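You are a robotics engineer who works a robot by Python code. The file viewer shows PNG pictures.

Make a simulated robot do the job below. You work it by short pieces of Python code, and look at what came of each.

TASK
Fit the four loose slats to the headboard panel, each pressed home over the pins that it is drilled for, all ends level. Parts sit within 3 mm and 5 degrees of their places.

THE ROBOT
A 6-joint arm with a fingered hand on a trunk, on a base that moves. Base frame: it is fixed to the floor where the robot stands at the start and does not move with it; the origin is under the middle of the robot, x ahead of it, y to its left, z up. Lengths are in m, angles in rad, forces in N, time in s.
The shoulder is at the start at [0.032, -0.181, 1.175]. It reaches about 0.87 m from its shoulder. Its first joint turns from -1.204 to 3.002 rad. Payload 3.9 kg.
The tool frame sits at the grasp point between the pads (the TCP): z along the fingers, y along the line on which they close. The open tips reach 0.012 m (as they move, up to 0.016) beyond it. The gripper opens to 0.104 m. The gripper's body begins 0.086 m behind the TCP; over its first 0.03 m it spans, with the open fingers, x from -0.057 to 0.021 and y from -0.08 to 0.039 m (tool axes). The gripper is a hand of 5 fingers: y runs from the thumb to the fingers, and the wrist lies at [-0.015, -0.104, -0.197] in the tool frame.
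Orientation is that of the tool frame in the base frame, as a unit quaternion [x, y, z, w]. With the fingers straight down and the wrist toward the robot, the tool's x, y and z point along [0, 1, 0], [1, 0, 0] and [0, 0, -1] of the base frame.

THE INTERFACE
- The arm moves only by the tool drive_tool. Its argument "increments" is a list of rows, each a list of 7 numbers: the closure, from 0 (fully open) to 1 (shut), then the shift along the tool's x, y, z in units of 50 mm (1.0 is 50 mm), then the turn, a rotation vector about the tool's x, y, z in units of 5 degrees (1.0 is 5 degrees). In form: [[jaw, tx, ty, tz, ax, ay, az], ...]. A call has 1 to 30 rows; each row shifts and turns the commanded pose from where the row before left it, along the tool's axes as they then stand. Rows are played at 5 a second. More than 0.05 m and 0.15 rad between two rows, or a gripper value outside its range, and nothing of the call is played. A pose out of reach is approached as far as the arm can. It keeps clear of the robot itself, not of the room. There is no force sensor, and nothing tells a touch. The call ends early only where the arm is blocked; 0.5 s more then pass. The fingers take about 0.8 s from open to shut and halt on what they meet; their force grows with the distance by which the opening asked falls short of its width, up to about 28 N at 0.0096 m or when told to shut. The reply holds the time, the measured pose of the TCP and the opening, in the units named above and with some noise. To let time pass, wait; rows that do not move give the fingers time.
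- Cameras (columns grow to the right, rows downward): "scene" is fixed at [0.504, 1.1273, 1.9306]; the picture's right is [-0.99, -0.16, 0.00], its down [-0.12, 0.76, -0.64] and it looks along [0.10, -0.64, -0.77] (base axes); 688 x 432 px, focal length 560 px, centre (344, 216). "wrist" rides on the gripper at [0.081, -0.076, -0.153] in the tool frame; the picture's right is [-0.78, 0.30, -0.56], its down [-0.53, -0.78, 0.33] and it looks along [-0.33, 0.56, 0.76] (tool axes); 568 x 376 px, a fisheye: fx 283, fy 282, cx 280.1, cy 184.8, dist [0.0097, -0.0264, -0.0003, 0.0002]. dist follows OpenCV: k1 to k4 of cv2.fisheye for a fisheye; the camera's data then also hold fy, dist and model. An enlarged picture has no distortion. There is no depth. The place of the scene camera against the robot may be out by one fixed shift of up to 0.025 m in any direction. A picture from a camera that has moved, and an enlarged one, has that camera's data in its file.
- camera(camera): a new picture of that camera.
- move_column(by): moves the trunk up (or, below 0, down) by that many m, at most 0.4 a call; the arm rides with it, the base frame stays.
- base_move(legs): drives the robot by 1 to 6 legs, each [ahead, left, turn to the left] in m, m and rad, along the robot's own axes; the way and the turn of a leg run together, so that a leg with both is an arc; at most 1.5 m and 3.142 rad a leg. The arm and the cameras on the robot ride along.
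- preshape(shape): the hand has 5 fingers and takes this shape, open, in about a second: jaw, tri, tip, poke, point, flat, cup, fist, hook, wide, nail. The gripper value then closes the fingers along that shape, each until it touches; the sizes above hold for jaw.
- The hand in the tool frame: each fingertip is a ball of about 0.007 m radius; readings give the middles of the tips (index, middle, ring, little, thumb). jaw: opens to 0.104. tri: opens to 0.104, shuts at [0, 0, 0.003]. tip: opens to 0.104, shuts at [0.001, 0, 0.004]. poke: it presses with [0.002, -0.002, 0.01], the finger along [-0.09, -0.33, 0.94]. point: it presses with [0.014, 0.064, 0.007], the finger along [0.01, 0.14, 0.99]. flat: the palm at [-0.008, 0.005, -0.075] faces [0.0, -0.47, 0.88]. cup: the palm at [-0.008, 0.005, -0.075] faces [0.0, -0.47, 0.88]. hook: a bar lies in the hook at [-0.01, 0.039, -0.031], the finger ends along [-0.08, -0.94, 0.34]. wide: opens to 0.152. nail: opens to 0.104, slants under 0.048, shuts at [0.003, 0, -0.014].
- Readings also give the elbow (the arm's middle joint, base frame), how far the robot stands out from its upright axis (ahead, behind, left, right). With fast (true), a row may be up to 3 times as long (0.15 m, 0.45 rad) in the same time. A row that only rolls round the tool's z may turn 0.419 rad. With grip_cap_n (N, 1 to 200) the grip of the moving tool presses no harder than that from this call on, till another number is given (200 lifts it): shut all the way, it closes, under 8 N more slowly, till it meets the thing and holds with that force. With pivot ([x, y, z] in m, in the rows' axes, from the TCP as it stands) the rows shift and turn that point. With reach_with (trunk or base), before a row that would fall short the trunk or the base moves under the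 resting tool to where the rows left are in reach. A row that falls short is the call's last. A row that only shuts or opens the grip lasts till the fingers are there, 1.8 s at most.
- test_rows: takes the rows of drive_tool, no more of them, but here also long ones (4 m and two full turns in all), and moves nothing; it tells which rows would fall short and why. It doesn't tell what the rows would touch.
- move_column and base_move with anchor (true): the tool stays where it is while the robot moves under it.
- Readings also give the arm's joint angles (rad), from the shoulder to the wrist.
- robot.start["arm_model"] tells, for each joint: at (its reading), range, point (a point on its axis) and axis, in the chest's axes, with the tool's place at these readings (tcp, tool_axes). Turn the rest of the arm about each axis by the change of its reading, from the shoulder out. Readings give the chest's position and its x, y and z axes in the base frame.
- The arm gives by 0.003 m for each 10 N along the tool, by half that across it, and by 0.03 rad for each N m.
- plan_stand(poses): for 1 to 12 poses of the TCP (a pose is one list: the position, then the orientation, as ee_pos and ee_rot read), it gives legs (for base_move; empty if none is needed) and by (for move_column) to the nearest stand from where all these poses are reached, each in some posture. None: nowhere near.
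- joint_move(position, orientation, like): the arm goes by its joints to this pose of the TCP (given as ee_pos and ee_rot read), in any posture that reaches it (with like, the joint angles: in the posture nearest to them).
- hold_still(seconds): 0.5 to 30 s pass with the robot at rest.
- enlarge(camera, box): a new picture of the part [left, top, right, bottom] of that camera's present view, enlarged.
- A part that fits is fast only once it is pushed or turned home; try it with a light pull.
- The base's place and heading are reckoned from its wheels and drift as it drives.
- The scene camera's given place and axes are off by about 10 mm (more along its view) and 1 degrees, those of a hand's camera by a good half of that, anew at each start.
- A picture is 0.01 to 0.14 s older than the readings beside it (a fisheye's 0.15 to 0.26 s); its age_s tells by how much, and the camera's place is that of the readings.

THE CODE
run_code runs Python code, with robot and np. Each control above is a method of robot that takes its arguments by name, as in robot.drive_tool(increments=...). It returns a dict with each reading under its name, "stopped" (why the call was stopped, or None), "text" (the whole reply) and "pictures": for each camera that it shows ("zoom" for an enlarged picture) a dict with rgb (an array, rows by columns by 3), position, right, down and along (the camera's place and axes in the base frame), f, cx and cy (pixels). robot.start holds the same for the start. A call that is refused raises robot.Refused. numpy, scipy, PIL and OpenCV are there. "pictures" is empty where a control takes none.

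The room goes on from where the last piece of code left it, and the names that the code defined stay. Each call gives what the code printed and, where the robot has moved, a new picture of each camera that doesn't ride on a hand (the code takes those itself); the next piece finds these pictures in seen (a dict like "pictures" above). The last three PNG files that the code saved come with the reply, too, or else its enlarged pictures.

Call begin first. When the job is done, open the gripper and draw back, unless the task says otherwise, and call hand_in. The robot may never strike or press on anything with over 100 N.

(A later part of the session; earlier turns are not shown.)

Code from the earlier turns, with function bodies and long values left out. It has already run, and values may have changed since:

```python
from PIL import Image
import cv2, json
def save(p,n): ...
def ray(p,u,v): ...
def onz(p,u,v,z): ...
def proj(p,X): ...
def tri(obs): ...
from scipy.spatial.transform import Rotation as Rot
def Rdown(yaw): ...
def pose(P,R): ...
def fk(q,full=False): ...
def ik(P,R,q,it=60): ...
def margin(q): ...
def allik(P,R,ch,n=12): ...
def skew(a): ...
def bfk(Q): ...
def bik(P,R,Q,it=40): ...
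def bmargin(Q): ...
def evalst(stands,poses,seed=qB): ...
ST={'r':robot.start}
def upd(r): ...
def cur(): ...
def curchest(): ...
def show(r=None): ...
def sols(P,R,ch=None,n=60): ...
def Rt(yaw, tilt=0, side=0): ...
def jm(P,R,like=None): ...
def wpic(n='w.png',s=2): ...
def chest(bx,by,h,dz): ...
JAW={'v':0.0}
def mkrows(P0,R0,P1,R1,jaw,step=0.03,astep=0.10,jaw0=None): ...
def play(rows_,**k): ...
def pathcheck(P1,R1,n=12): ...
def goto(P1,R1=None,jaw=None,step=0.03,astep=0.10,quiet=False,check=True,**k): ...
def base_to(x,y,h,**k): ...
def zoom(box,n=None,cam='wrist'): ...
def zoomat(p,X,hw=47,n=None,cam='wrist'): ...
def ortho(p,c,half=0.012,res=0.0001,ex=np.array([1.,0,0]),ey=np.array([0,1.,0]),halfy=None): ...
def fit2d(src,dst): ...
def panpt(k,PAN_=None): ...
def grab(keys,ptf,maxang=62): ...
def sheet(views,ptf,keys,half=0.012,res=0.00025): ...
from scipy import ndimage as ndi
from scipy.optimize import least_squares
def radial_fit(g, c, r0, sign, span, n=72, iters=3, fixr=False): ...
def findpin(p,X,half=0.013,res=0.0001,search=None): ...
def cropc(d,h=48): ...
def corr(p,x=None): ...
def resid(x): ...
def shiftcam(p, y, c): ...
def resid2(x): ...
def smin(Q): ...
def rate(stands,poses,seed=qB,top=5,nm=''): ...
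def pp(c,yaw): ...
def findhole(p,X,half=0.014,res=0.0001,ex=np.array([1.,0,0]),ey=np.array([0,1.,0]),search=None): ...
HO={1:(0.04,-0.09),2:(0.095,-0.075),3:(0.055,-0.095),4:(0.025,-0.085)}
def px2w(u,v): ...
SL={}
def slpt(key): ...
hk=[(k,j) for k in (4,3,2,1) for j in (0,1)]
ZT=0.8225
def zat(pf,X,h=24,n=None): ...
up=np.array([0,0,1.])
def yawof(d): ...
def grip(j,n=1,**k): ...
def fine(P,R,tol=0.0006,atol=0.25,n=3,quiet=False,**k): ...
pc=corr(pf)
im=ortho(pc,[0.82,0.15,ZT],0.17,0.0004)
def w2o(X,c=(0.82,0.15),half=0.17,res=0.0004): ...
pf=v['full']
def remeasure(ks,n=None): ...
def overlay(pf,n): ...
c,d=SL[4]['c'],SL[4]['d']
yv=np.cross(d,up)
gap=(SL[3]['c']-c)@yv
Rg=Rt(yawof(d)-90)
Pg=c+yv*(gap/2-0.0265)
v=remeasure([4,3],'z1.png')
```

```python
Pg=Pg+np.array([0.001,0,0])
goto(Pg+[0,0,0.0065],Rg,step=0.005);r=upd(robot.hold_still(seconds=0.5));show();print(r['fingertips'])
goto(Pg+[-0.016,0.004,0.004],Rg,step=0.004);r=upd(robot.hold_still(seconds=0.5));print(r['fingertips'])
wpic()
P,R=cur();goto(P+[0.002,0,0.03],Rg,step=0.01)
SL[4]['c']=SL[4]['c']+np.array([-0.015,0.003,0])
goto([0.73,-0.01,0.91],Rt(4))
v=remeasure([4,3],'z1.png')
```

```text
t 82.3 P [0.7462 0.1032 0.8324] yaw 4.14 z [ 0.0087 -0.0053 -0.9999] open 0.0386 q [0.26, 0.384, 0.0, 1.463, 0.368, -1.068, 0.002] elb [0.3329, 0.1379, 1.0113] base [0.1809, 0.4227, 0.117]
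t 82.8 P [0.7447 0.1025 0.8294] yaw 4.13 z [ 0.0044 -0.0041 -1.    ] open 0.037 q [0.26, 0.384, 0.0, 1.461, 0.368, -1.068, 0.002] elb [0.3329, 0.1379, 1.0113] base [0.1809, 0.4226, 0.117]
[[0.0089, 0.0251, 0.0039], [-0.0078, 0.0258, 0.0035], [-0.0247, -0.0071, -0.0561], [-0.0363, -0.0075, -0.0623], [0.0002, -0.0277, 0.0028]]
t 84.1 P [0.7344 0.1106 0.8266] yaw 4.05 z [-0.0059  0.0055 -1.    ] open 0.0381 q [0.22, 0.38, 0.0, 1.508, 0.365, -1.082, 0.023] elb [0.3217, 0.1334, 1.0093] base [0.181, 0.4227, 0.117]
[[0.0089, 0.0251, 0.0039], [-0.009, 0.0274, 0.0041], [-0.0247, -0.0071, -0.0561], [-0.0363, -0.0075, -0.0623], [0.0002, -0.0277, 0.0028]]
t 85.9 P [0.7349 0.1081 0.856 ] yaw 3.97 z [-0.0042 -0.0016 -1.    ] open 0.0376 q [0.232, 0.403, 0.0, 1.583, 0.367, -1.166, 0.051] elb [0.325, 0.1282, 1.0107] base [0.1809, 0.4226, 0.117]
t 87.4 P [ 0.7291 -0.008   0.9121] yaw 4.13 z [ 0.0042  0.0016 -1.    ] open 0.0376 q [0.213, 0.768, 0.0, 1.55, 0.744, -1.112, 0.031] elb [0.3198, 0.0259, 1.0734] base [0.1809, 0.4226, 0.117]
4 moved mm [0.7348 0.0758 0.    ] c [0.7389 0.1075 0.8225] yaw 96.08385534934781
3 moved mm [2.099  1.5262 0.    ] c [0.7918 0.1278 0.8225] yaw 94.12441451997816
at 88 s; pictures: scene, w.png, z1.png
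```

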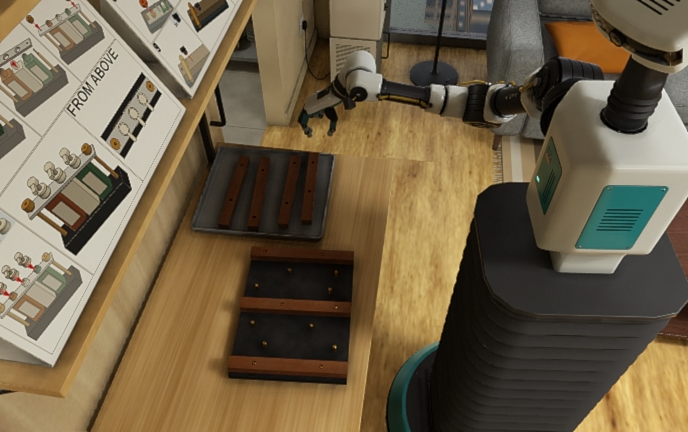

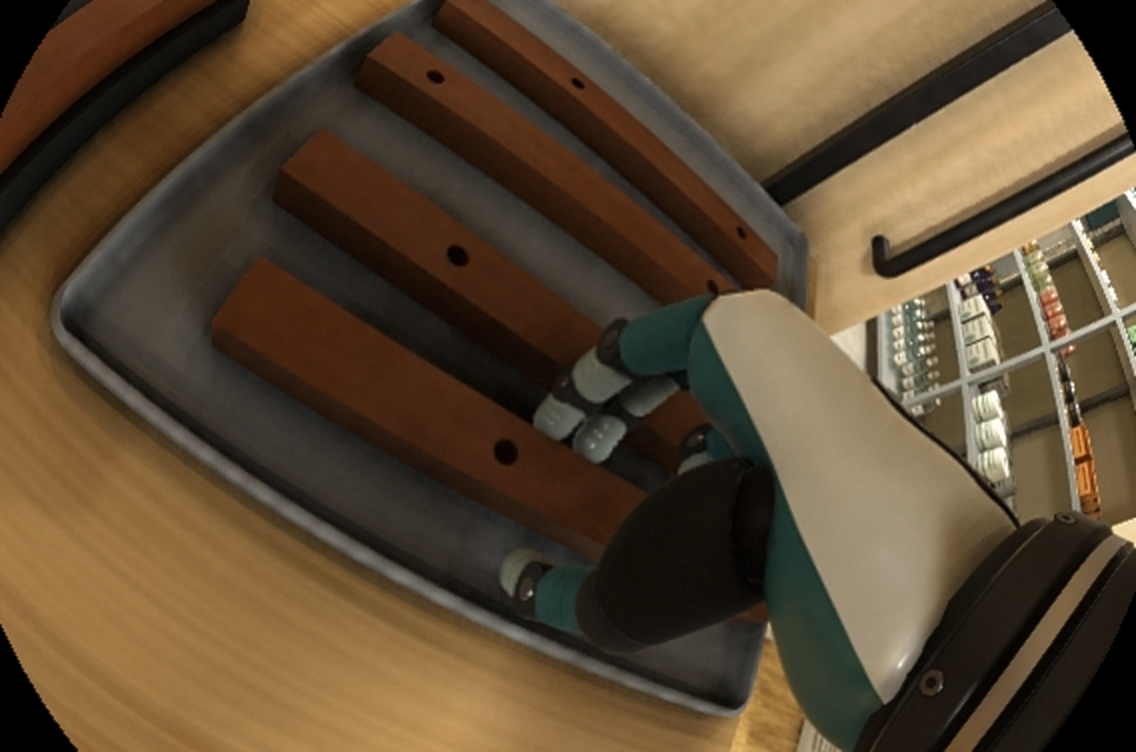

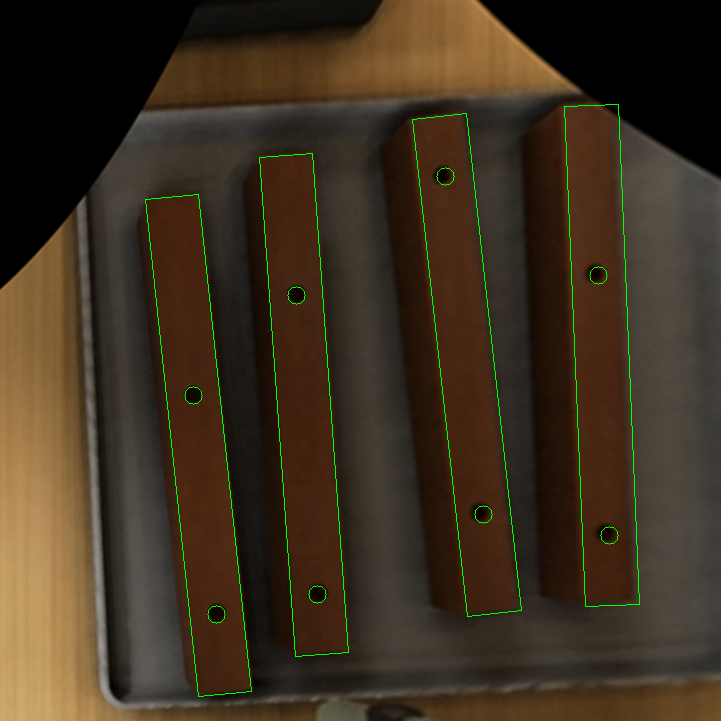

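```python
c,d=SL[4]['c'],SL[4]['d'];Rg=Rt(yawof(d)-90)
goto(c+[0,0,0.06],Rg);upd(robot.hold_still(seconds=0.5));P0,R0=cur()
def rel(t=(0,0,0),a=(0,0,0),n=1,hold=0.5,**k):
    row=[float(JAW['v'])]+[float(x)/0.05/n for x in t]+[float(x)/5/n for x in a]
    r=upd(robot.drive_tool(increments=[row]*n,**k))
    if hold: upd(robot.hold_still(seconds=hold))
    return r
cum=np.zeros(3)
for t in [(0,0,0)]*2+[(0.0005,0,0)]*4+[(-0.0005,0,0)]*4+[(0,0.001,0)]*3+[(0,-0.001,0)]*3+[(0,0,0.002)]*3+[(0,0,-0.002)]*3:
    rel(t);cum+=t;P,R=cur();print(cum*1000,np.round(R0.T@(P-P0)*1000,1),np.round(np.degrees(Rot.from_matrix(R0.T@R).as_rotvec()),2),ST['r']['joint angles'])
```

```text
t 89.3 P [0.7381 0.1055 0.8808] yaw 5.75 z [-0.0043  0.0012 -1.    ] open 0.0376 q [0.25, 0.443, 0.0, 1.625, 0.422, -1.218, 0.038] elb [0.33, 0.116, 1.0183] base [0.181, 0.4227, 0.117]
[0. 0. 0.] [-0.3  0.1  0.1] [0. 0. 0.] [0.248, 0.443, 0.0, 1.628, 0.422, -1.22, 0.04]
[0. 0. 0.] [-0.3  0.1  0.1] [0. 0. 0.] [0.248, 0.443, 0.0, 1.628, 0.422, -1.22, 0.04]
[0.5 0.  0. ] [-0.6  0.5  0.8] [-0.08 -0.09  0.  ] [0.25, 0.44, 0.0, 1.625, 0.419, -1.218, 0.038]
[1. 0. 0.] [-0.   2.1  0.5] [0. 0. 0.] [0.253, 0.438, 0.0, 1.623, 0.419, -1.22, 0.037]
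[1.5 0.  0. ] [1.5 0.9 0.2] [0. 0. 0.] [0.255, 0.435, 0.0, 1.623, 0.415, -1.222, 0.037]
[2. 0. 0.] [1.4 0.9 0.3] [0. 0. 0.] [0.255, 0.435, 0.0, 1.623, 0.415, -1.222, 0.037]
[1.5 0.  0. ] [1.4 0.8 0.2] [0. 0. 0.] [0.255, 0.435, 0.0, 1.623, 0.415, -1.222, 0.037]
[1. 0. 0.] [1.  2.  1.9] [0. 0. 0.] [0.255, 0.436, 0.0, 1.62, 0.417, -1.22, 0.035]
[0.5 0.  0. ] [-0.1  0.8  1.6] [0. 0. 0.] [0.255, 0.44, 0.0, 1.62, 0.421, -1.218, 0.035]
[0. 0. 0.] [-0.2  0.8  1.5] [0. 0. 0.] [0.255, 0.44, 0.0, 1.62, 0.421, -1.218, 0.035]
[0. 1. 0.] [0.8 2.2 1.3] [0. 0. 0.] [0.257, 0.438, 0.0, 1.614, 0.419, -1.216, 0.033]
[0. 2. 0.] [-0.6  2.9  1.5] [0. 0. 0.] [0.262, 0.435, 0.0, 1.609, 0.417, -1.216, 0.03]
[0. 3. 0.] [0.4 5.9 1.2] [0. 0. 0.] [0.265, 0.435, 0.0, 1.606, 0.417, -1.218, 0.03]
[0. 2. 0.] [0.5 5.9 1.2] [0. 0. 0.] [0.265, 0.433, 0.0, 1.606, 0.417, -1.218, 0.03]
[0. 1. 0.] [0.9 3.6 0.4] [0. 0. 0.] [0.264, 0.435, 0.0, 1.609, 0.417, -1.22, 0.031]
[0. 0. 0.] [0.1 1.2 0.8] [0. 0. 0.] [0.258, 0.436, 0.0, 1.618, 0.417, -1.222, 0.035]
[0. 0. 2.] [0.1 2.2 2.6] [-0.08 -0.09  0.  ] [0.257, 0.433, 0.0, 1.611, 0.415, -1.215, 0.031]
[0. 0. 4.] [-0.6  1.9  4.8] [0. 0. 0.] [0.255, 0.435, 0.0, 1.607, 0.417, -1.208, 0.03]
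[0. 0. 6.] [1.2 3.7 7. ] [0. 0. 0.] [0.257, 0.429, 0.0, 1.602, 0.414, -1.204, 0.028]
[0. 0. 4.] [0.7 2.3 4.4] [0. 0. 0.] [0.255, 0.433, 0.0, 1.607, 0.415, -1.21, 0.03]
[0. 0. 2.] [-2.1  1.6  3.1] [0. 0. 0.] [0.255, 0.438, 0.0, 1.613, 0.421, -1.213, 0.031]
[0. 0. 0.] [ 1.5  1.5 -0.3] [-0.08 -0.09  0.  ] [0.257, 0.436, 0.0, 1.62, 0.419, -1.222, 0.035]
at 111 s; pictures: scene
```

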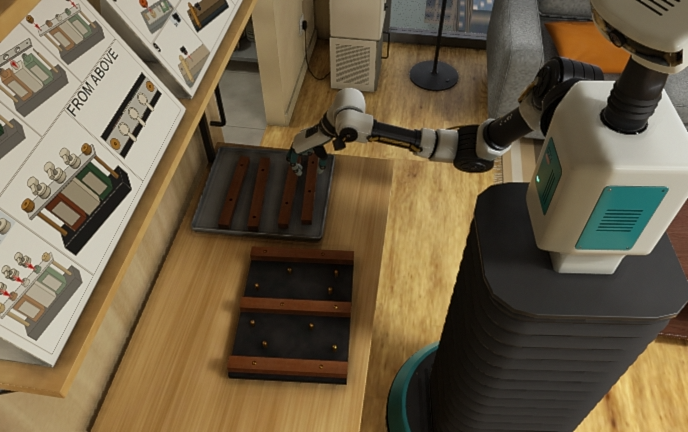

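```python
pf0=wpic(None);ref=None;cum=np.zeros(3);P0,R0=cur()
def fixcam(z,p0):
    q=dict(z)
    for k in('position','right','down','along'):q[k]=p0[k]
    return q
c0=corr(pf0)
for t in [(0,0,0)]*2+[(0.0005,0,0)]*4+[(-0.0005,0,0)]*4+[(0,0.0005,0)]*4+[(0,-0.0005,0)]*4+[(0,0,0.002)]*2+[(0,0,-0.002)]*2:
    rel(t);cum+=t;P,R=cur()
    X=np.array([findhole(fixcam(zat(pf0,slpt(k)),c0),slpt(k))['X'] for k in((4,0),(3,0))])
    if ref is None:ref=X
    print(cum*1000,'read',np.round(R0.T@(P-P0)*1000,1),'seen',np.round(-(X-ref)@R0*1000,2)[:,:2].tolist())
```

```text
[0. 0. 0.] read [-0.2 -0.1  0.2] seen [[0.0, 0.0], [0.0, 0.0]]
[0. 0. 0.] read [-0.1 -0.1  0.1] seen [[0.03, 0.06], [0.03, 0.06]]
[0.5 0.  0. ] read [-0.6 -0.1 -0.6] seen [[1.05, 0.72], [1.12, 0.77]]
[1. 0. 0.] read [ 1.1  0.8 -0.2] seen [[1.94, 0.4], [2.06, 0.51]]
[1.5 0.  0. ] read [0.9 0.3 1.4] seen [[2.25, 0.81], [2.2, 0.68]]
[2. 0. 0.] read [0.8 0.3 1.4] seen [[2.22, 0.79], [2.17, 0.68]]
[1.5 0.  0. ] read [-0.5  0.6  0.4] seen [[1.08, 1.53], [1.03, 1.46]]
[1. 0. 0.] read [ 1.1  0.6 -0. ] seen [[1.05, 1.35], [1.07, 1.38]]
[0.5 0.  0. ] read [-2.1  2.7 -0.1] seen [[-0.23, 1.81], [-0.08, 1.95]]
[0. 0. 0.] read [-2.   1.7  0.3] seen [[-0.02, 1.25], [-0.04, 1.21]]
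[0.  0.5 0. ] read [-2.5  3.3  1.9] seen [[-1.13, 2.0], [-1.11, 2.0]]
[0. 1. 0.] read [-2.4  3.3  1.9] seen [[-1.1, 2.02], [-1.09, 2.02]]
[0.  1.5 0. ] read [-2.4  3.3  1.9] seen [[-1.06, 2.02], [-1.05, 2.03]]
[0. 2. 0.] read [-2.2  3.3 -0.2] seen [[-1.12, 2.72], [-1.05, 2.78]]
[0.  1.5 0. ] read [-2.3  2.2  1.7] seen [[-0.98, 1.95], [-1.02, 1.88]]
[0. 1. 0.] read [-1.8  2.1  0.9] seen [[-0.17, 1.62], [-0.17, 1.62]]
[0.  0.5 0. ] read [-1.8  2.1  0.8] seen [[-0.09, 1.61], [-0.05, 1.62]]
[0. 0. 0.] read [-1.6  2.1  0.3] seen [[-1.03, 0.87], [-1.13, 0.72]]
[0. 0. 2.] read [-0.3  1.4  1.6] seen [[0.45, -0.2], [-0.05, -0.84]]
[0. 0. 4.] read [-1.  -0.4  6.7] seen [[0.97, -1.96], [-0.0, -3.19]]
[0. 0. 2.] read [-0.6  0.1  2.1] seen [[0.38, -1.52], [-0.05, -2.1]]
[0. 0. 0.] read [-1.6 -0.1  1.1] seen [[-0.18, -0.11], [-0.28, -0.26]]
at 132 s; pictures: scene, 448_zoom.png, 451_zoom.png, 452_zoom.png
```

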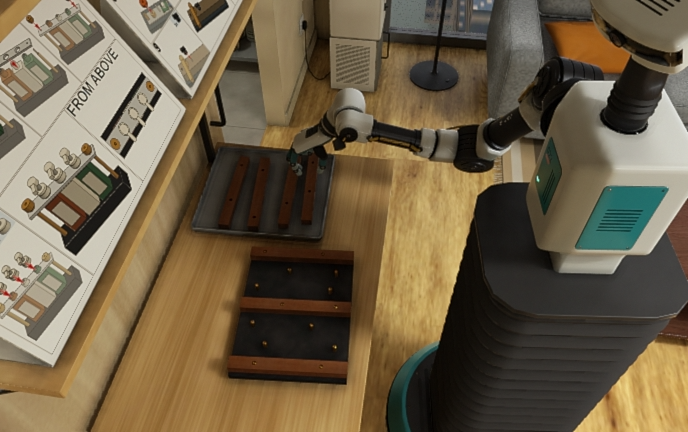

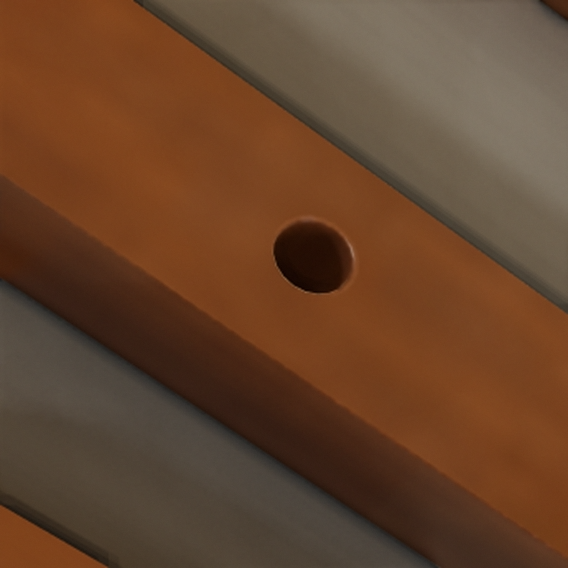

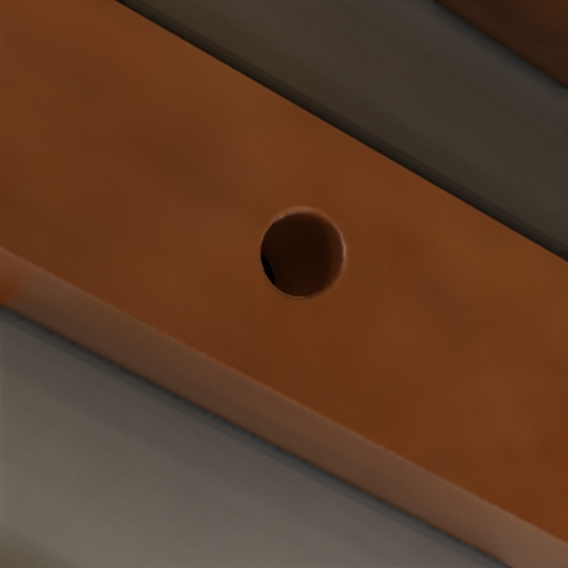

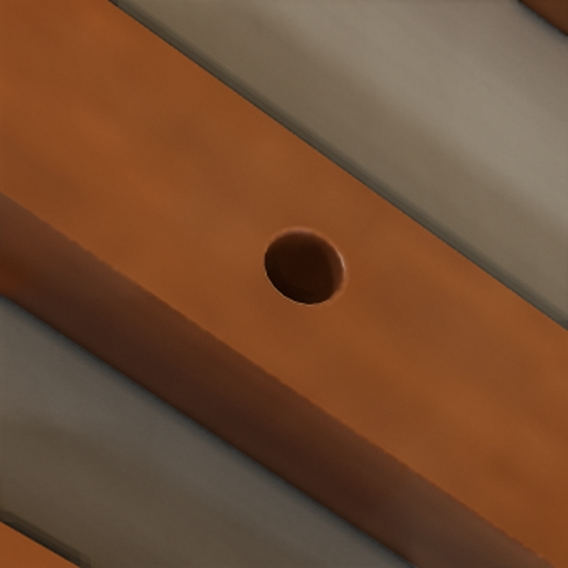

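```python
goto(c+[0,0,0.018],Rg,step=0.015);v=remeasure([4])
goto(c+[0,0,-0.005],Rg,step=0.008);r=upd(robot.hold_still(seconds=0.5));show();print(r['fingertips'])
v=remeasure([4,3]);wpic();z=zoom([275,150,345,230],'z2.png','scene')
```

```text
t 133.6 P [0.7395 0.1071 0.842 ] yaw 5.84 z [ 0.0046 -0.0068 -1.    ] open 0.0376 q [0.241, 0.396, 0.0, 1.524, 0.387, -1.11, -0.007] elb [0.324, 0.1282, 1.0117] base [0.181, 0.4227, 0.117]
4 one hole; off mm [ 1.911  -0.2262  0.    ]
t 135.2 P [0.7398 0.1084 0.8242] yaw 6.24 z [ 0.0183  0.0024 -0.9998] open 0.0376 q [0.236, 0.386, 0.0, 1.47, 0.4, -1.042, -0.04] elb [0.3265, 0.1349, 1.0072] base [0.1809, 0.4226, 0.117]
t 135.7 P [0.739  0.1088 0.8243] yaw 6.32 z [ 0.0226  0.0012 -0.9997] open 0.0376 q [0.232, 0.386, 0.0, 1.471, 0.4, -1.037, -0.038] elb [0.3245, 0.131, 1.0081] base [0.1809, 0.4226, 0.117]
[[0.0089, 0.0251, 0.0039], [-0.0079, 0.0245, 0.0026], [-0.0247, -0.0071, -0.0561], [-0.0363, -0.0075, -0.0623], [0.0002, -0.0277, 0.0028]]
4 one hole; off mm [0.9946 0.2905 0.    ]
3 one hole; off mm [1.2109 0.3425 0.    ]
at 136 s; pictures: scene, w.png, z2.png
```

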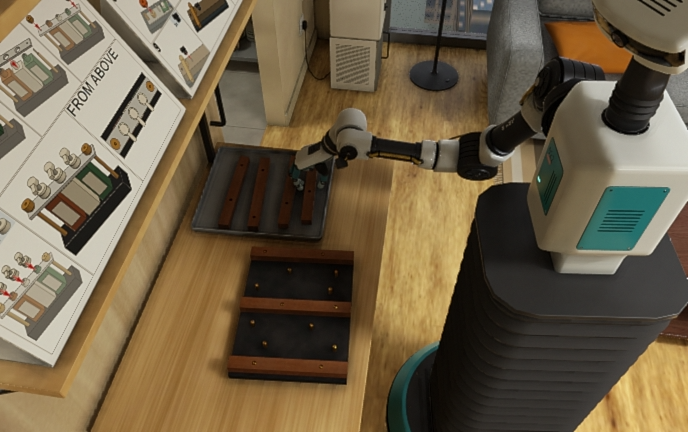

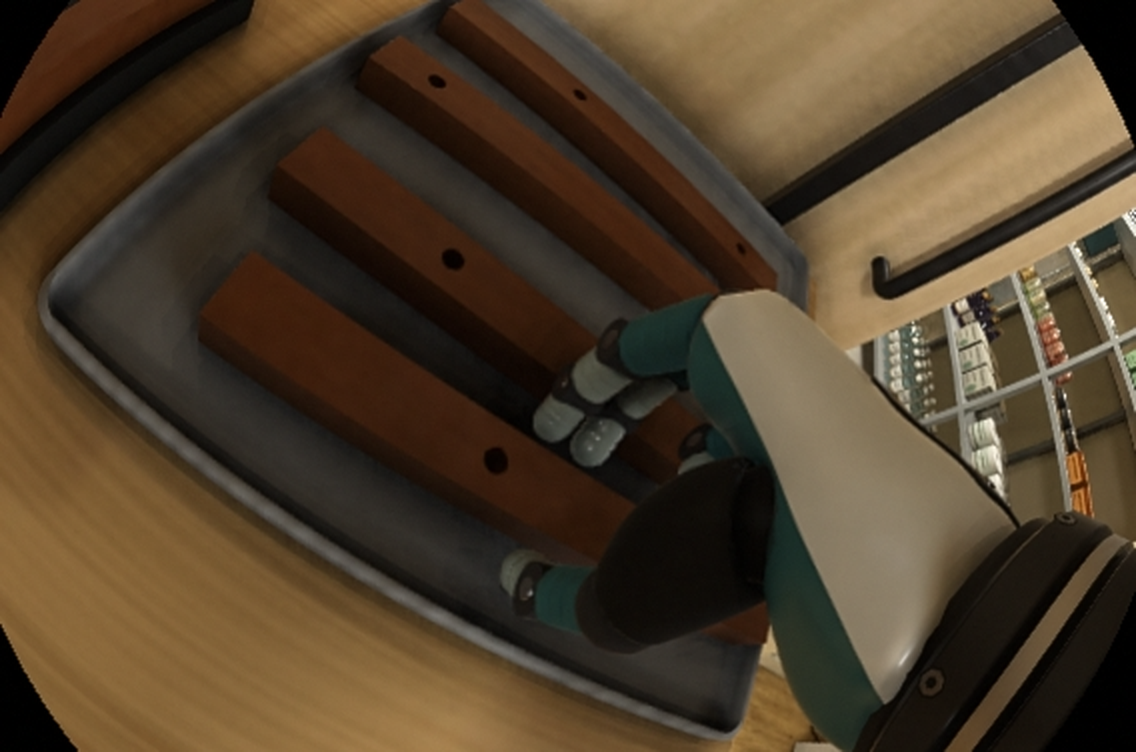

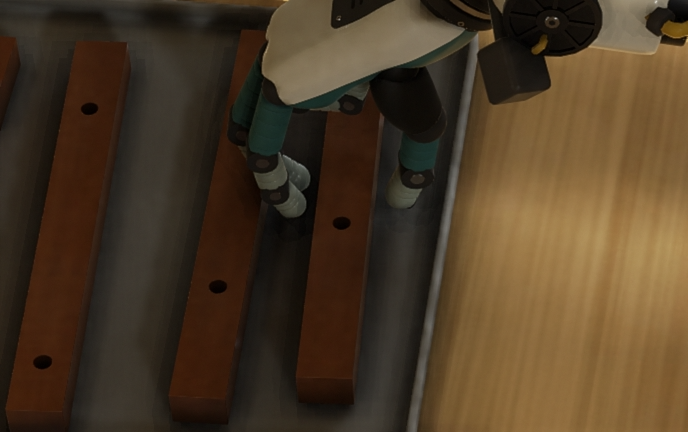

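```python
rel((0,0,-0.004));show();print(ST['r']['fingertips'][:2])
rel((0,0,-0.004));show();print(ST['r']['fingertips'][:2])
rel((0,0,-0.004));show();print(ST['r']['fingertips'][:2])
z=zoom([280,155,335,205],'z2.png','scene')
```

```text
t 137.6 P [0.7398 0.1075 0.8252] yaw 6.32 z [ 0.0098  0.002  -0.9999] open 0.0381 q [0.236, 0.386, 0.0, 1.475, 0.401, -1.051, -0.037] elb [0.3236, 0.1312, 1.0102] base [0.181, 0.4227, 0.117]
[[0.0089, 0.0251, 0.0039], [-0.0087, 0.0279, 0.0035]]
t 138.8 P [0.7396 0.108  0.8257] yaw 6.32 z [-0.0015  0.0013 -1.    ] open 0.0376 q [0.241, 0.389, 0.0, 1.48, 0.403, -1.075, -0.033] elb [0.3266, 0.1319, 1.0103] base [0.181, 0.4227, 0.117]
[[0.0089, 0.0251, 0.0039], [-0.0096, 0.0266, 0.0047]]
t 140.0 P [0.7369 0.1079 0.8309] yaw 6.32 z [-0.0015  0.0013 -1.    ] open 0.0376 q [0.239, 0.393, 0.0, 1.494, 0.403, -1.087, -0.026] elb [0.3286, 0.132, 1.0103] base [0.1809, 0.4226, 0.117]
[[0.0089, 0.0251, 0.0039], [-0.0096, 0.0266, 0.0047]]
at 140 s; pictures: scene, z2.png
```

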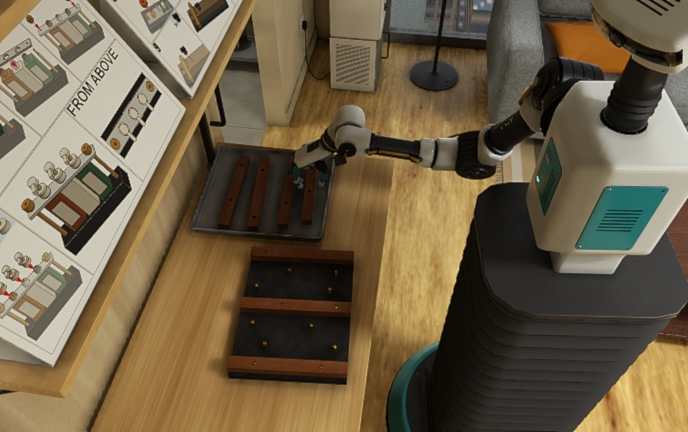

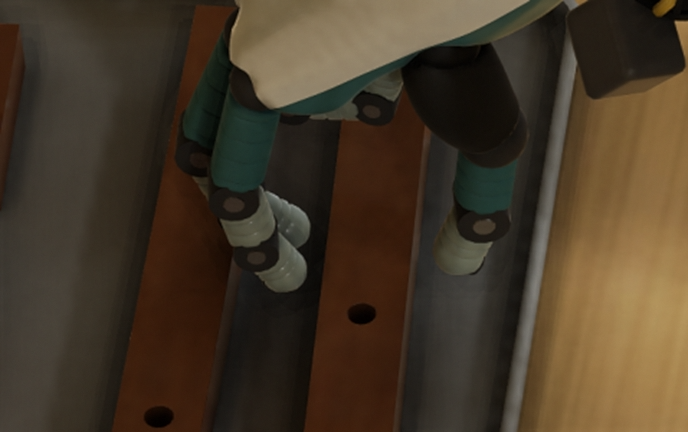

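```python
rel((0,0,0.004));rel((0,-0.008,0.002),n=2);show();rel((0,0,0.005),n=2);show();print(ST['r']['fingertips'])
z=zoom([280,155,335,205],'z2.png','scene')
```

```text
t 142.2 P [0.7305 0.1072 0.8253] yaw 6.32 z [-0.0015  0.0013 -1.    ] open 0.0376 q [0.211, 0.398, 0.0, 1.511, 0.405, -1.075, -0.019] elb [0.3159, 0.1268, 1.0106] base [0.181, 0.4226, 0.117]
t 143.4 P [0.7307 0.1061 0.8211] yaw 6.32 z [-0.0015  0.0013 -1.    ] open 0.0376 q [0.211, 0.393, 0.0, 1.497, 0.403, -1.061, -0.026] elb [0.3182, 0.129, 1.0077] base [0.1809, 0.4226, 0.117]
[[0.0089, 0.0251, 0.0039], [-0.0096, 0.0266, 0.0047], [-0.0247, -0.0071, -0.0561], [-0.0363, -0.0075, -0.0623], [0.0002, -0.0277, 0.0028]]
at 143 s; pictures: scene, z2.png
```

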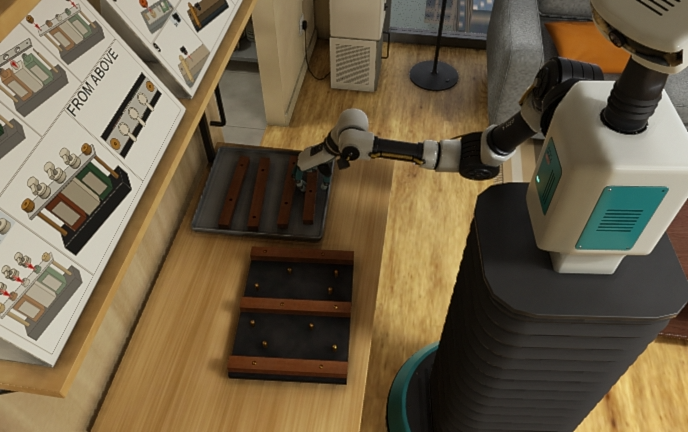

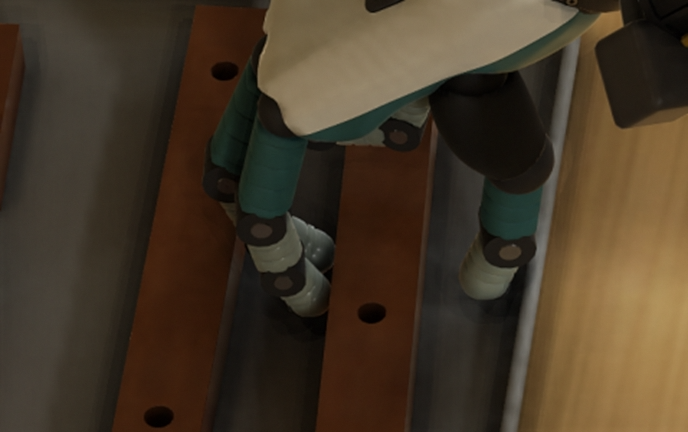

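```python
rel((0,-0.002,0.002));show()
for j in (0.70,0.76,0.82,1.0): grip(j)
upd(robot.hold_still(seconds=0.5));show()
z=zoom([275,150,345,230],'z2.png','scene');pf=wpic()
```

```text
t 144.4 P [0.7294 0.1066 0.8162] yaw 6.32 z [-0.0015  0.0013 -1.    ] open 0.0376 q [0.201, 0.396, 0.0, 1.501, 0.407, -1.056, -0.024] elb [0.3159, 0.1274, 1.0086] base [0.181, 0.4227, 0.117]
open 0.0293 [[0.009, 0.0232, 0.0043], [-0.0095, 0.0228, 0.004], [-0.0247, -0.0071, -0.0561], [-0.0369, -0.0084, -0.0618], [-0.0004, -0.0247, 0.0036]]
open 0.0274 [[0.0088, 0.0202, 0.0039], [-0.0088, 0.0202, 0.0037], [-0.0247, -0.0071, -0.0561], [-0.0369, -0.0084, -0.0618], [0.0005, -0.021, 0.0027]]
open 0.022 [[0.0083, 0.0177, 0.0037], [-0.0097, 0.0178, 0.0043], [-0.0238, -0.0068, -0.062], [-0.0367, -0.0061, -0.0672], [-0.0002, -0.0181, 0.0022]]
open 0.0212 [[0.0091, 0.0182, 0.0043], [-0.0097, 0.0178, 0.0043], [-0.0251, -0.0046, -0.0652], [-0.0371, -0.0062, -0.0707], [-0.0002, -0.0181, 0.0022]]
t 148.2 P [0.7293 0.1068 0.816 ] yaw 6.32 z [-0.0015  0.0013 -1.    ] open 0.0203 q [0.201, 0.396, 0.0, 1.501, 0.407, -1.056, -0.024] elb [0.3156, 0.1263, 1.0068] base [0.1809, 0.4226, 0.117]
at 148 s; pictures: scene, z2.png, w.png
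```

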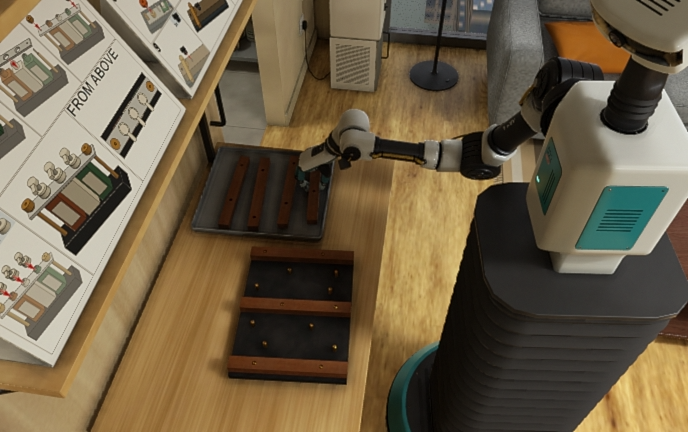

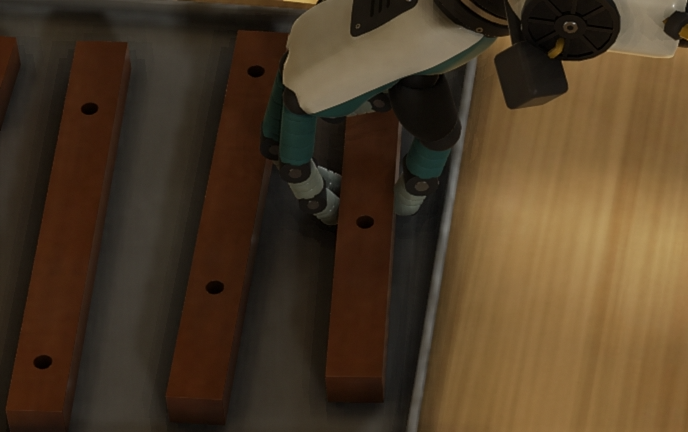

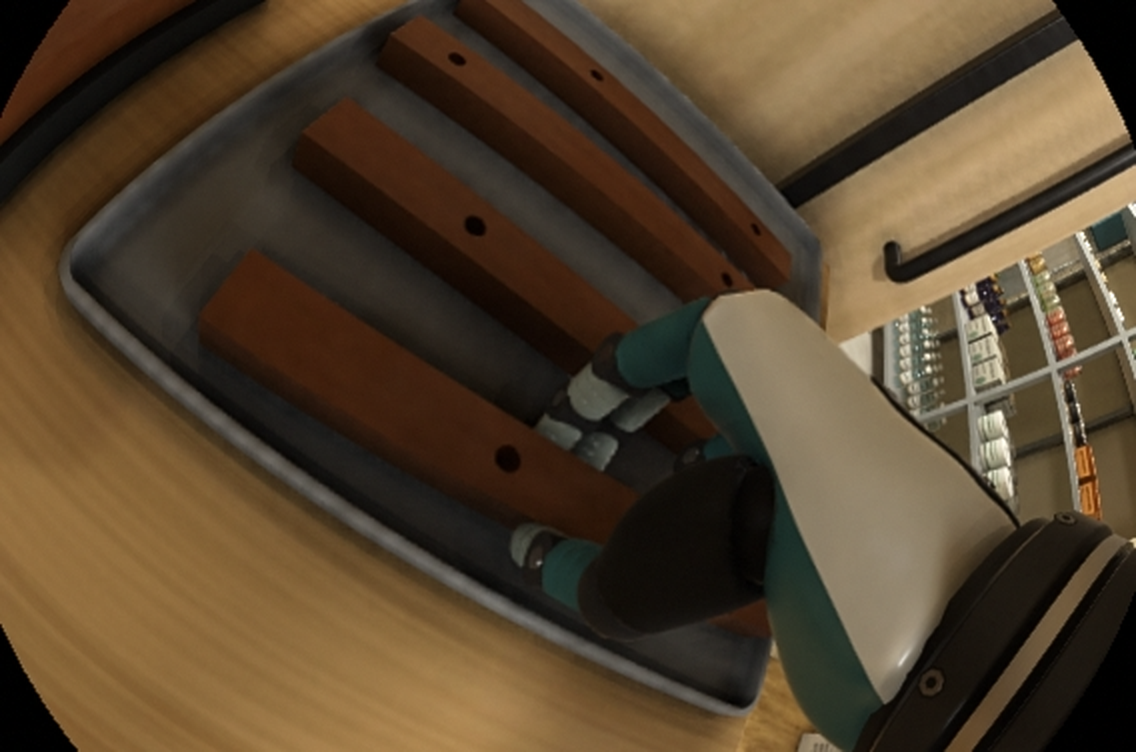

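```python
LL,WW,HH,HR=0.25,0.027,0.020,0.00437
def slat_samples(k,flip=1):
    S=[]  # point, tangent, inward (unused), kind
    for x in np.r_[np.arange(-0.122,0.1225,0.002)]:
        S.append(((x,WW/2,0),(1,0,0),'crease'));S.append(((x,WW/2,-HH),(1,0,0),'sil'));S.append(((x,-WW/2,0),(1,0,0),'sil'))
    for y in np.arange(-0.011,0.0111,0.001):
        S.append(((LL/2,y,0),(0,1,0),'sil'));S.append(((-LL/2,y,0),(0,1,0),'sil'))
    for z in np.arange(-0.017,-0.002,0.001):
        S.append(((LL/2,WW/2,z),(0,0,1),'sil'));S.append(((-LL/2,WW/2,z),(0,0,1),'sil'))
    for h in HO[k]:
        for a in np.linspace(0,2*np.pi,32,endpoint=False): S.append(((h+HR*np.cos(a),HR*np.sin(a),0),(-np.sin(a),np.cos(a),0),'hole'))
    return np.array([s[0] for s in S]),np.array([s[1] for s in S],float),np.array([s[2] for s in S])
def woody(c): return (c[...,0]-c[...,1])/(c.sum(-1)+20)
def edge_obs(z,Xs,Ts,kinds,R,t,span):
    f=z['rgb'].astype(np.float32);Xw=Xs@R.T+t;uv=proj(z,Xw);u2=proj(z,Xw+(Ts@R.T)*0.001)
    tg=u2-uv;tg/=np.linalg.norm(tg,axis=1,keepdims=True);nr=np.c_[-tg[:,1],tg[:,0]]
    Hh,Wd=f.shape[:2];mg=span+10
    idx=np.where((uv[:,0]>mg)&(uv[:,0]<Wd-mg)&(uv[:,1]>mg)&(uv[:,1]<Hh-mg))[0]
    if len(idx)==0: return []
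    s=np.arange(-span-7,span+7.01,0.5);a=np.arange(-3,3.1,1)
    pts=uv[idx,None,None]+nr[idx,None,None]*s[None,:,None,None]+tg[idx,None,None]*a[None,None,:,None]
    val=np.stack([ndi.map_coordinates(f[...,c],[pts[...,1],pts[...,0]],order=1) for c in range(3)],-1).mean(2)
    gr=ndi.gaussian_filter1d(val,2.0,axis=1,order=1);g=np.linalg.norm(gr,axis=2)
    A=val[:,:-20];B=val[:,20:];wa,wb=woody(A),woody(B);g=g[:,10:-10];ss=s[10:-10];out=[]
    for n,i in enumerate(idx):
        hi=np.maximum(wa[n],wb[n]);lo=np.minimum(wa[n],wb[n])
        if kinds[i]=='sil': m=(hi>0.17)&(lo<0.14)&(hi-lo>0.07)
        elif kinds[i]=='crease': m=(lo>0.15)
        else: m=(hi>0.17)&(np.minimum(A[n,:,0],B[n,:,0])<0.75*np.maximum(A[n,:,0],B[n,:,0]))&(lo>0.04)
        m&=np.abs(ss)<=span;gg=np.where(m,g[n],0);j=gg.argmax()
        if gg[j]<(0.35 if kinds[i]=='crease' else 0.9) or j in(0,len(gg)-1) or g[n,j]<g[n,j-1] or g[n,j]<g[n,j+1]: continue
        d=0.5*(g[n,j-1]-g[n,j+1])/(g[n,j-1]-2*g[n,j]+g[n,j+1]-1e-9)
        out.append((i,uv[i]+nr[i]*(ss[j]+0.5*d),nr[i]))
    return out
def fit_slat(zs,k,R,t,spans=(30,16,8,4,3),prior=(0.01,0.1),n=None):
    Xs,Ts,kinds=slat_samples(k);R0_,t0_=R.copy(),t.copy()
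    for span in spans:
        O=[edge_obs(z,Xs,Ts,kinds,R,t,span) for z in zs]
        dat=[(z,np.array([o[0] for o in ob]),np.array([o[1] for o in ob]),np.array([o[2] for o in ob])) for z,ob in zip(zs,O) if len(ob)]
        def rs(x,pr=True):
            Rn=R@Rot.from_rotvec(x[3:]).as_matrix();tn=t+R@x[:3]
            r=[((proj(z,Xs[i]@Rn.T+tn)-uv)*nr).sum(1) for z,i,uv,nr in dat]
            if pr: r+=[(tn-t0_)/prior[0],Rot.from_matrix(R0_.T@Rn).as_rotvec()/prior[1]]
            return np.concatenate(r)
        f=least_squares(rs,np.zeros(6),loss='cauchy',f_scale=max(0.7,span/6),x_scale=[.001]*3+[.01]*3)
        e=rs(f.x,False);t=t+R@f.x[:3];R=R@Rot.from_rotvec(f.x[3:]).as_matrix()
    allk=np.concatenate([kinds[i] for z,i,uv,nr in dat])
    info=dict(n={kk:int((allk==kk).sum()) for kk in('sil','crease','hole')},med=round(float(np.median(np.abs(e))),2))
    if n:
        ims=[]
        for z,ob in zip(zs,O):
            im=z['rgb'].copy()
            for u,v in proj(z,Xs@R.T+t): 
                if abs(u)<2000 and abs(v)<2000: cv2.circle(im,(int(round(u)),int(round(v))),1,(255,255,0),-1)
            for o in ob: cv2.circle(im,tuple(int(round(a)) for a in o[1]),2,(0,255,0),-1)
            ims.append(im)
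        while len(ims)%2: ims.append(ims[0]*0)
        Image.fromarray(np.vstack([np.hstack(ims[i:i+2]) for i in range(0,len(ims),2)])).save(n)
    return R,t,info
def slat_zooms(pf,R,t,xs=(0.105,0.06,0.02,-0.095),h=40): return [zat(pf,t+R@[x,0,-0.005],h) for x in xs]
def ypr(R): return np.degrees([np.arctan2(R[1,0],R[0,0]),np.arcsin(R[2,0]),np.arcsin(R[2,1])])
P,R=cur();Rs=Rot.from_euler('z',yawof(R[:,0]),degrees=True).as_matrix();ts=np.r_[P[:2],ZT]
zs=slat_zooms(pf,Rs,ts)
Rs,ts,info=fit_slat(zs,4,Rs,ts,n='z1.png');print(ts,ypr(Rs),info)
print('in hand',R.T@(ts-P)*1000)
```

```text
[0.7301 0.1062 0.8227] [97.5155  0.1071  0.6254] {'n': {'sil': 84, 'crease': 64, 'hole': 32}, 'med': 0.13}
in hand [-0.7253  0.7608 -6.6713]
at 148 s; pictures: z1.png
```

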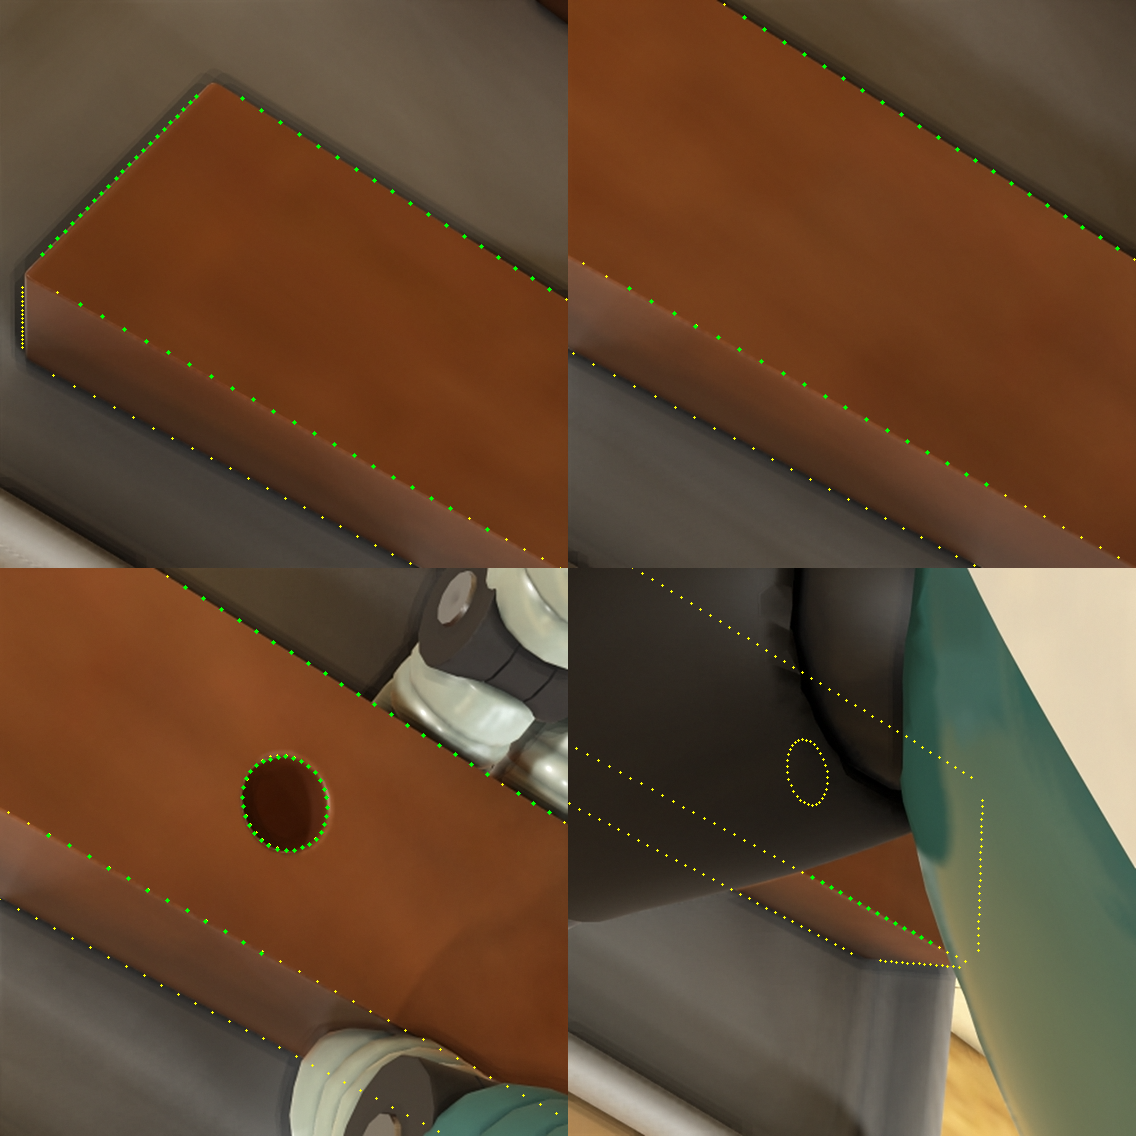

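```python
import inspect
def edge_obs(z,Xs,Ts,kinds,R,t,span):
    f=z['rgb'].astype(np.float32);Xw=Xs@R.T+t;uv=proj(z,Xw);u2=proj(z,Xw+(Ts@R.T)*0.001)
    tg=u2-uv;tg/=np.linalg.norm(tg,axis=1,keepdims=True);nr=np.c_[-tg[:,1],tg[:,0]]
    Hh,Wd=f.shape[:2];mg=span+10
    idx=np.where((uv[:,0]>mg)&(uv[:,0]<Wd-mg)&(uv[:,1]>mg)&(uv[:,1]<Hh-mg))[0]
    if len(idx)==0: return []
    s=np.arange(-span-7,span+7.01,0.5);a=np.arange(-3,3.1,1)
    pts=uv[idx,None,None]+nr[idx,None,None]*s[None,:,None,None]+tg[idx,None,None]*a[None,None,:,None]
    val=np.stack([ndi.map_coordinates(f[...,c],[pts[...,1],pts[...,0]],order=1) for c in range(3)],-1).mean(2)
    gr=ndi.gaussian_filter1d(val,2.0,axis=1,order=1);g=np.linalg.norm(gr,axis=2)
    A=val[:,:-20];B=val[:,20:];wa,wb=woody(A),woody(B);g=g[:,10:-10];ss=s[10:-10];out=[]
    for n,i in enumerate(idx):
        hi=np.maximum(wa[n],wb[n]);lo=np.minimum(wa[n],wb[n])
        if kinds[i]=='sil': m=(hi>0.085)&(((lo<0.06)&(hi-lo>0.05))|((hi>0.17)&(lo<0.14)&(hi-lo>0.07)&(g[n]>3)))
        elif kinds[i]=='crease': m=(lo>0.09)&(hi>0.18)
        else: m=(hi>0.17)&(np.minimum(A[n,:,0],B[n,:,0])<0.75*np.maximum(A[n,:,0],B[n,:,0]))&(lo>0.04)
        m&=np.abs(ss)<=span;gg=np.where(m,g[n],0);j=gg.argmax()
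        if gg[j]<(0.35 if kinds[i]=='crease' else 0.9) or j in(0,len(gg)-1) or g[n,j]<g[n,j-1] or g[n,j]<g[n,j+1]: continue
        d=0.5*(g[n,j-1]-g[n,j+1])/(g[n,j-1]-2*g[n,j]+g[n,j+1]-1e-9)
        out.append((i,uv[i]+nr[i]*(ss[j]+0.5*d),nr[i]))
    return out
Rs,ts,info=fit_slat(zs,4,Rs,ts,spans=(8,4,3));print(ts,ypr(Rs),info)
def camRt(p): c=corr(p);return np.stack([c['right'],c['down'],c['along']],1),c['position']
HELD={}
def set_held(pf,k,Rs,ts):
    Rc,pc=camRt(pf);new=dict(k=k,R=Rc.T@Rs,t=Rc.T@(ts-pc))
    if HELD.get('k')==k: print('  slip mm',HELD['R'].T@(new['t']-HELD['t'])*1000,'deg',np.degrees(Rot.from_matrix(HELD['R'].T@new['R']).as_rotvec()))
    HELD.update(new)
def get_held(pf):
    Rc,pc=camRt(pf);return Rc@HELD['R'],pc+Rc@HELD['t']
def measure_held(pf,n=None,spans=(24,12,6,3)):
    Rs,ts=get_held(pf);zs=slat_zooms(pf,Rs,ts);Rs,ts,info=fit_slat(zs,HELD['k'],Rs,ts,spans=spans,n=n)
    print('slat',ts,ypr(Rs),info);set_held(pf,HELD['k'],Rs,ts);return Rs,ts
set_held(pf,4,Rs,ts)
rel((0.004,0,-0.012),n=3,hold=0);rel((0.006,0,-0.075),n=6);show()
pf=wpic();measure_held(pf,'z1.png');
```

```text
[0.7303 0.1063 0.8224] [97.4475 -0.0538  0.091 ] {'n': {'sil': 171, 'crease': 86, 'hole': 27}, 'med': 0.29}
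t 151.6 P [0.7257 0.1182 0.9052] yaw 6.32 z [-0.0015  0.0013 -1.    ] open 0.0201 q [0.227, 0.452, 0.0, 1.74, 0.422, -1.299, 0.082] elb [0.3218, 0.1105, 1.0182] base [0.1809, 0.4226, 0.117]
slat [0.7282 0.1175 0.9093] [97.3806 -0.5969  0.0324] {'n': {'sil': 137, 'crease': 88, 'hole': 31}, 'med': 0.27}
  slip mm [-0.0576  0.0251  0.1236] deg [-0.182   0.5489 -0.1001]
at 152 s; pictures: scene, w.png, z1.png
```

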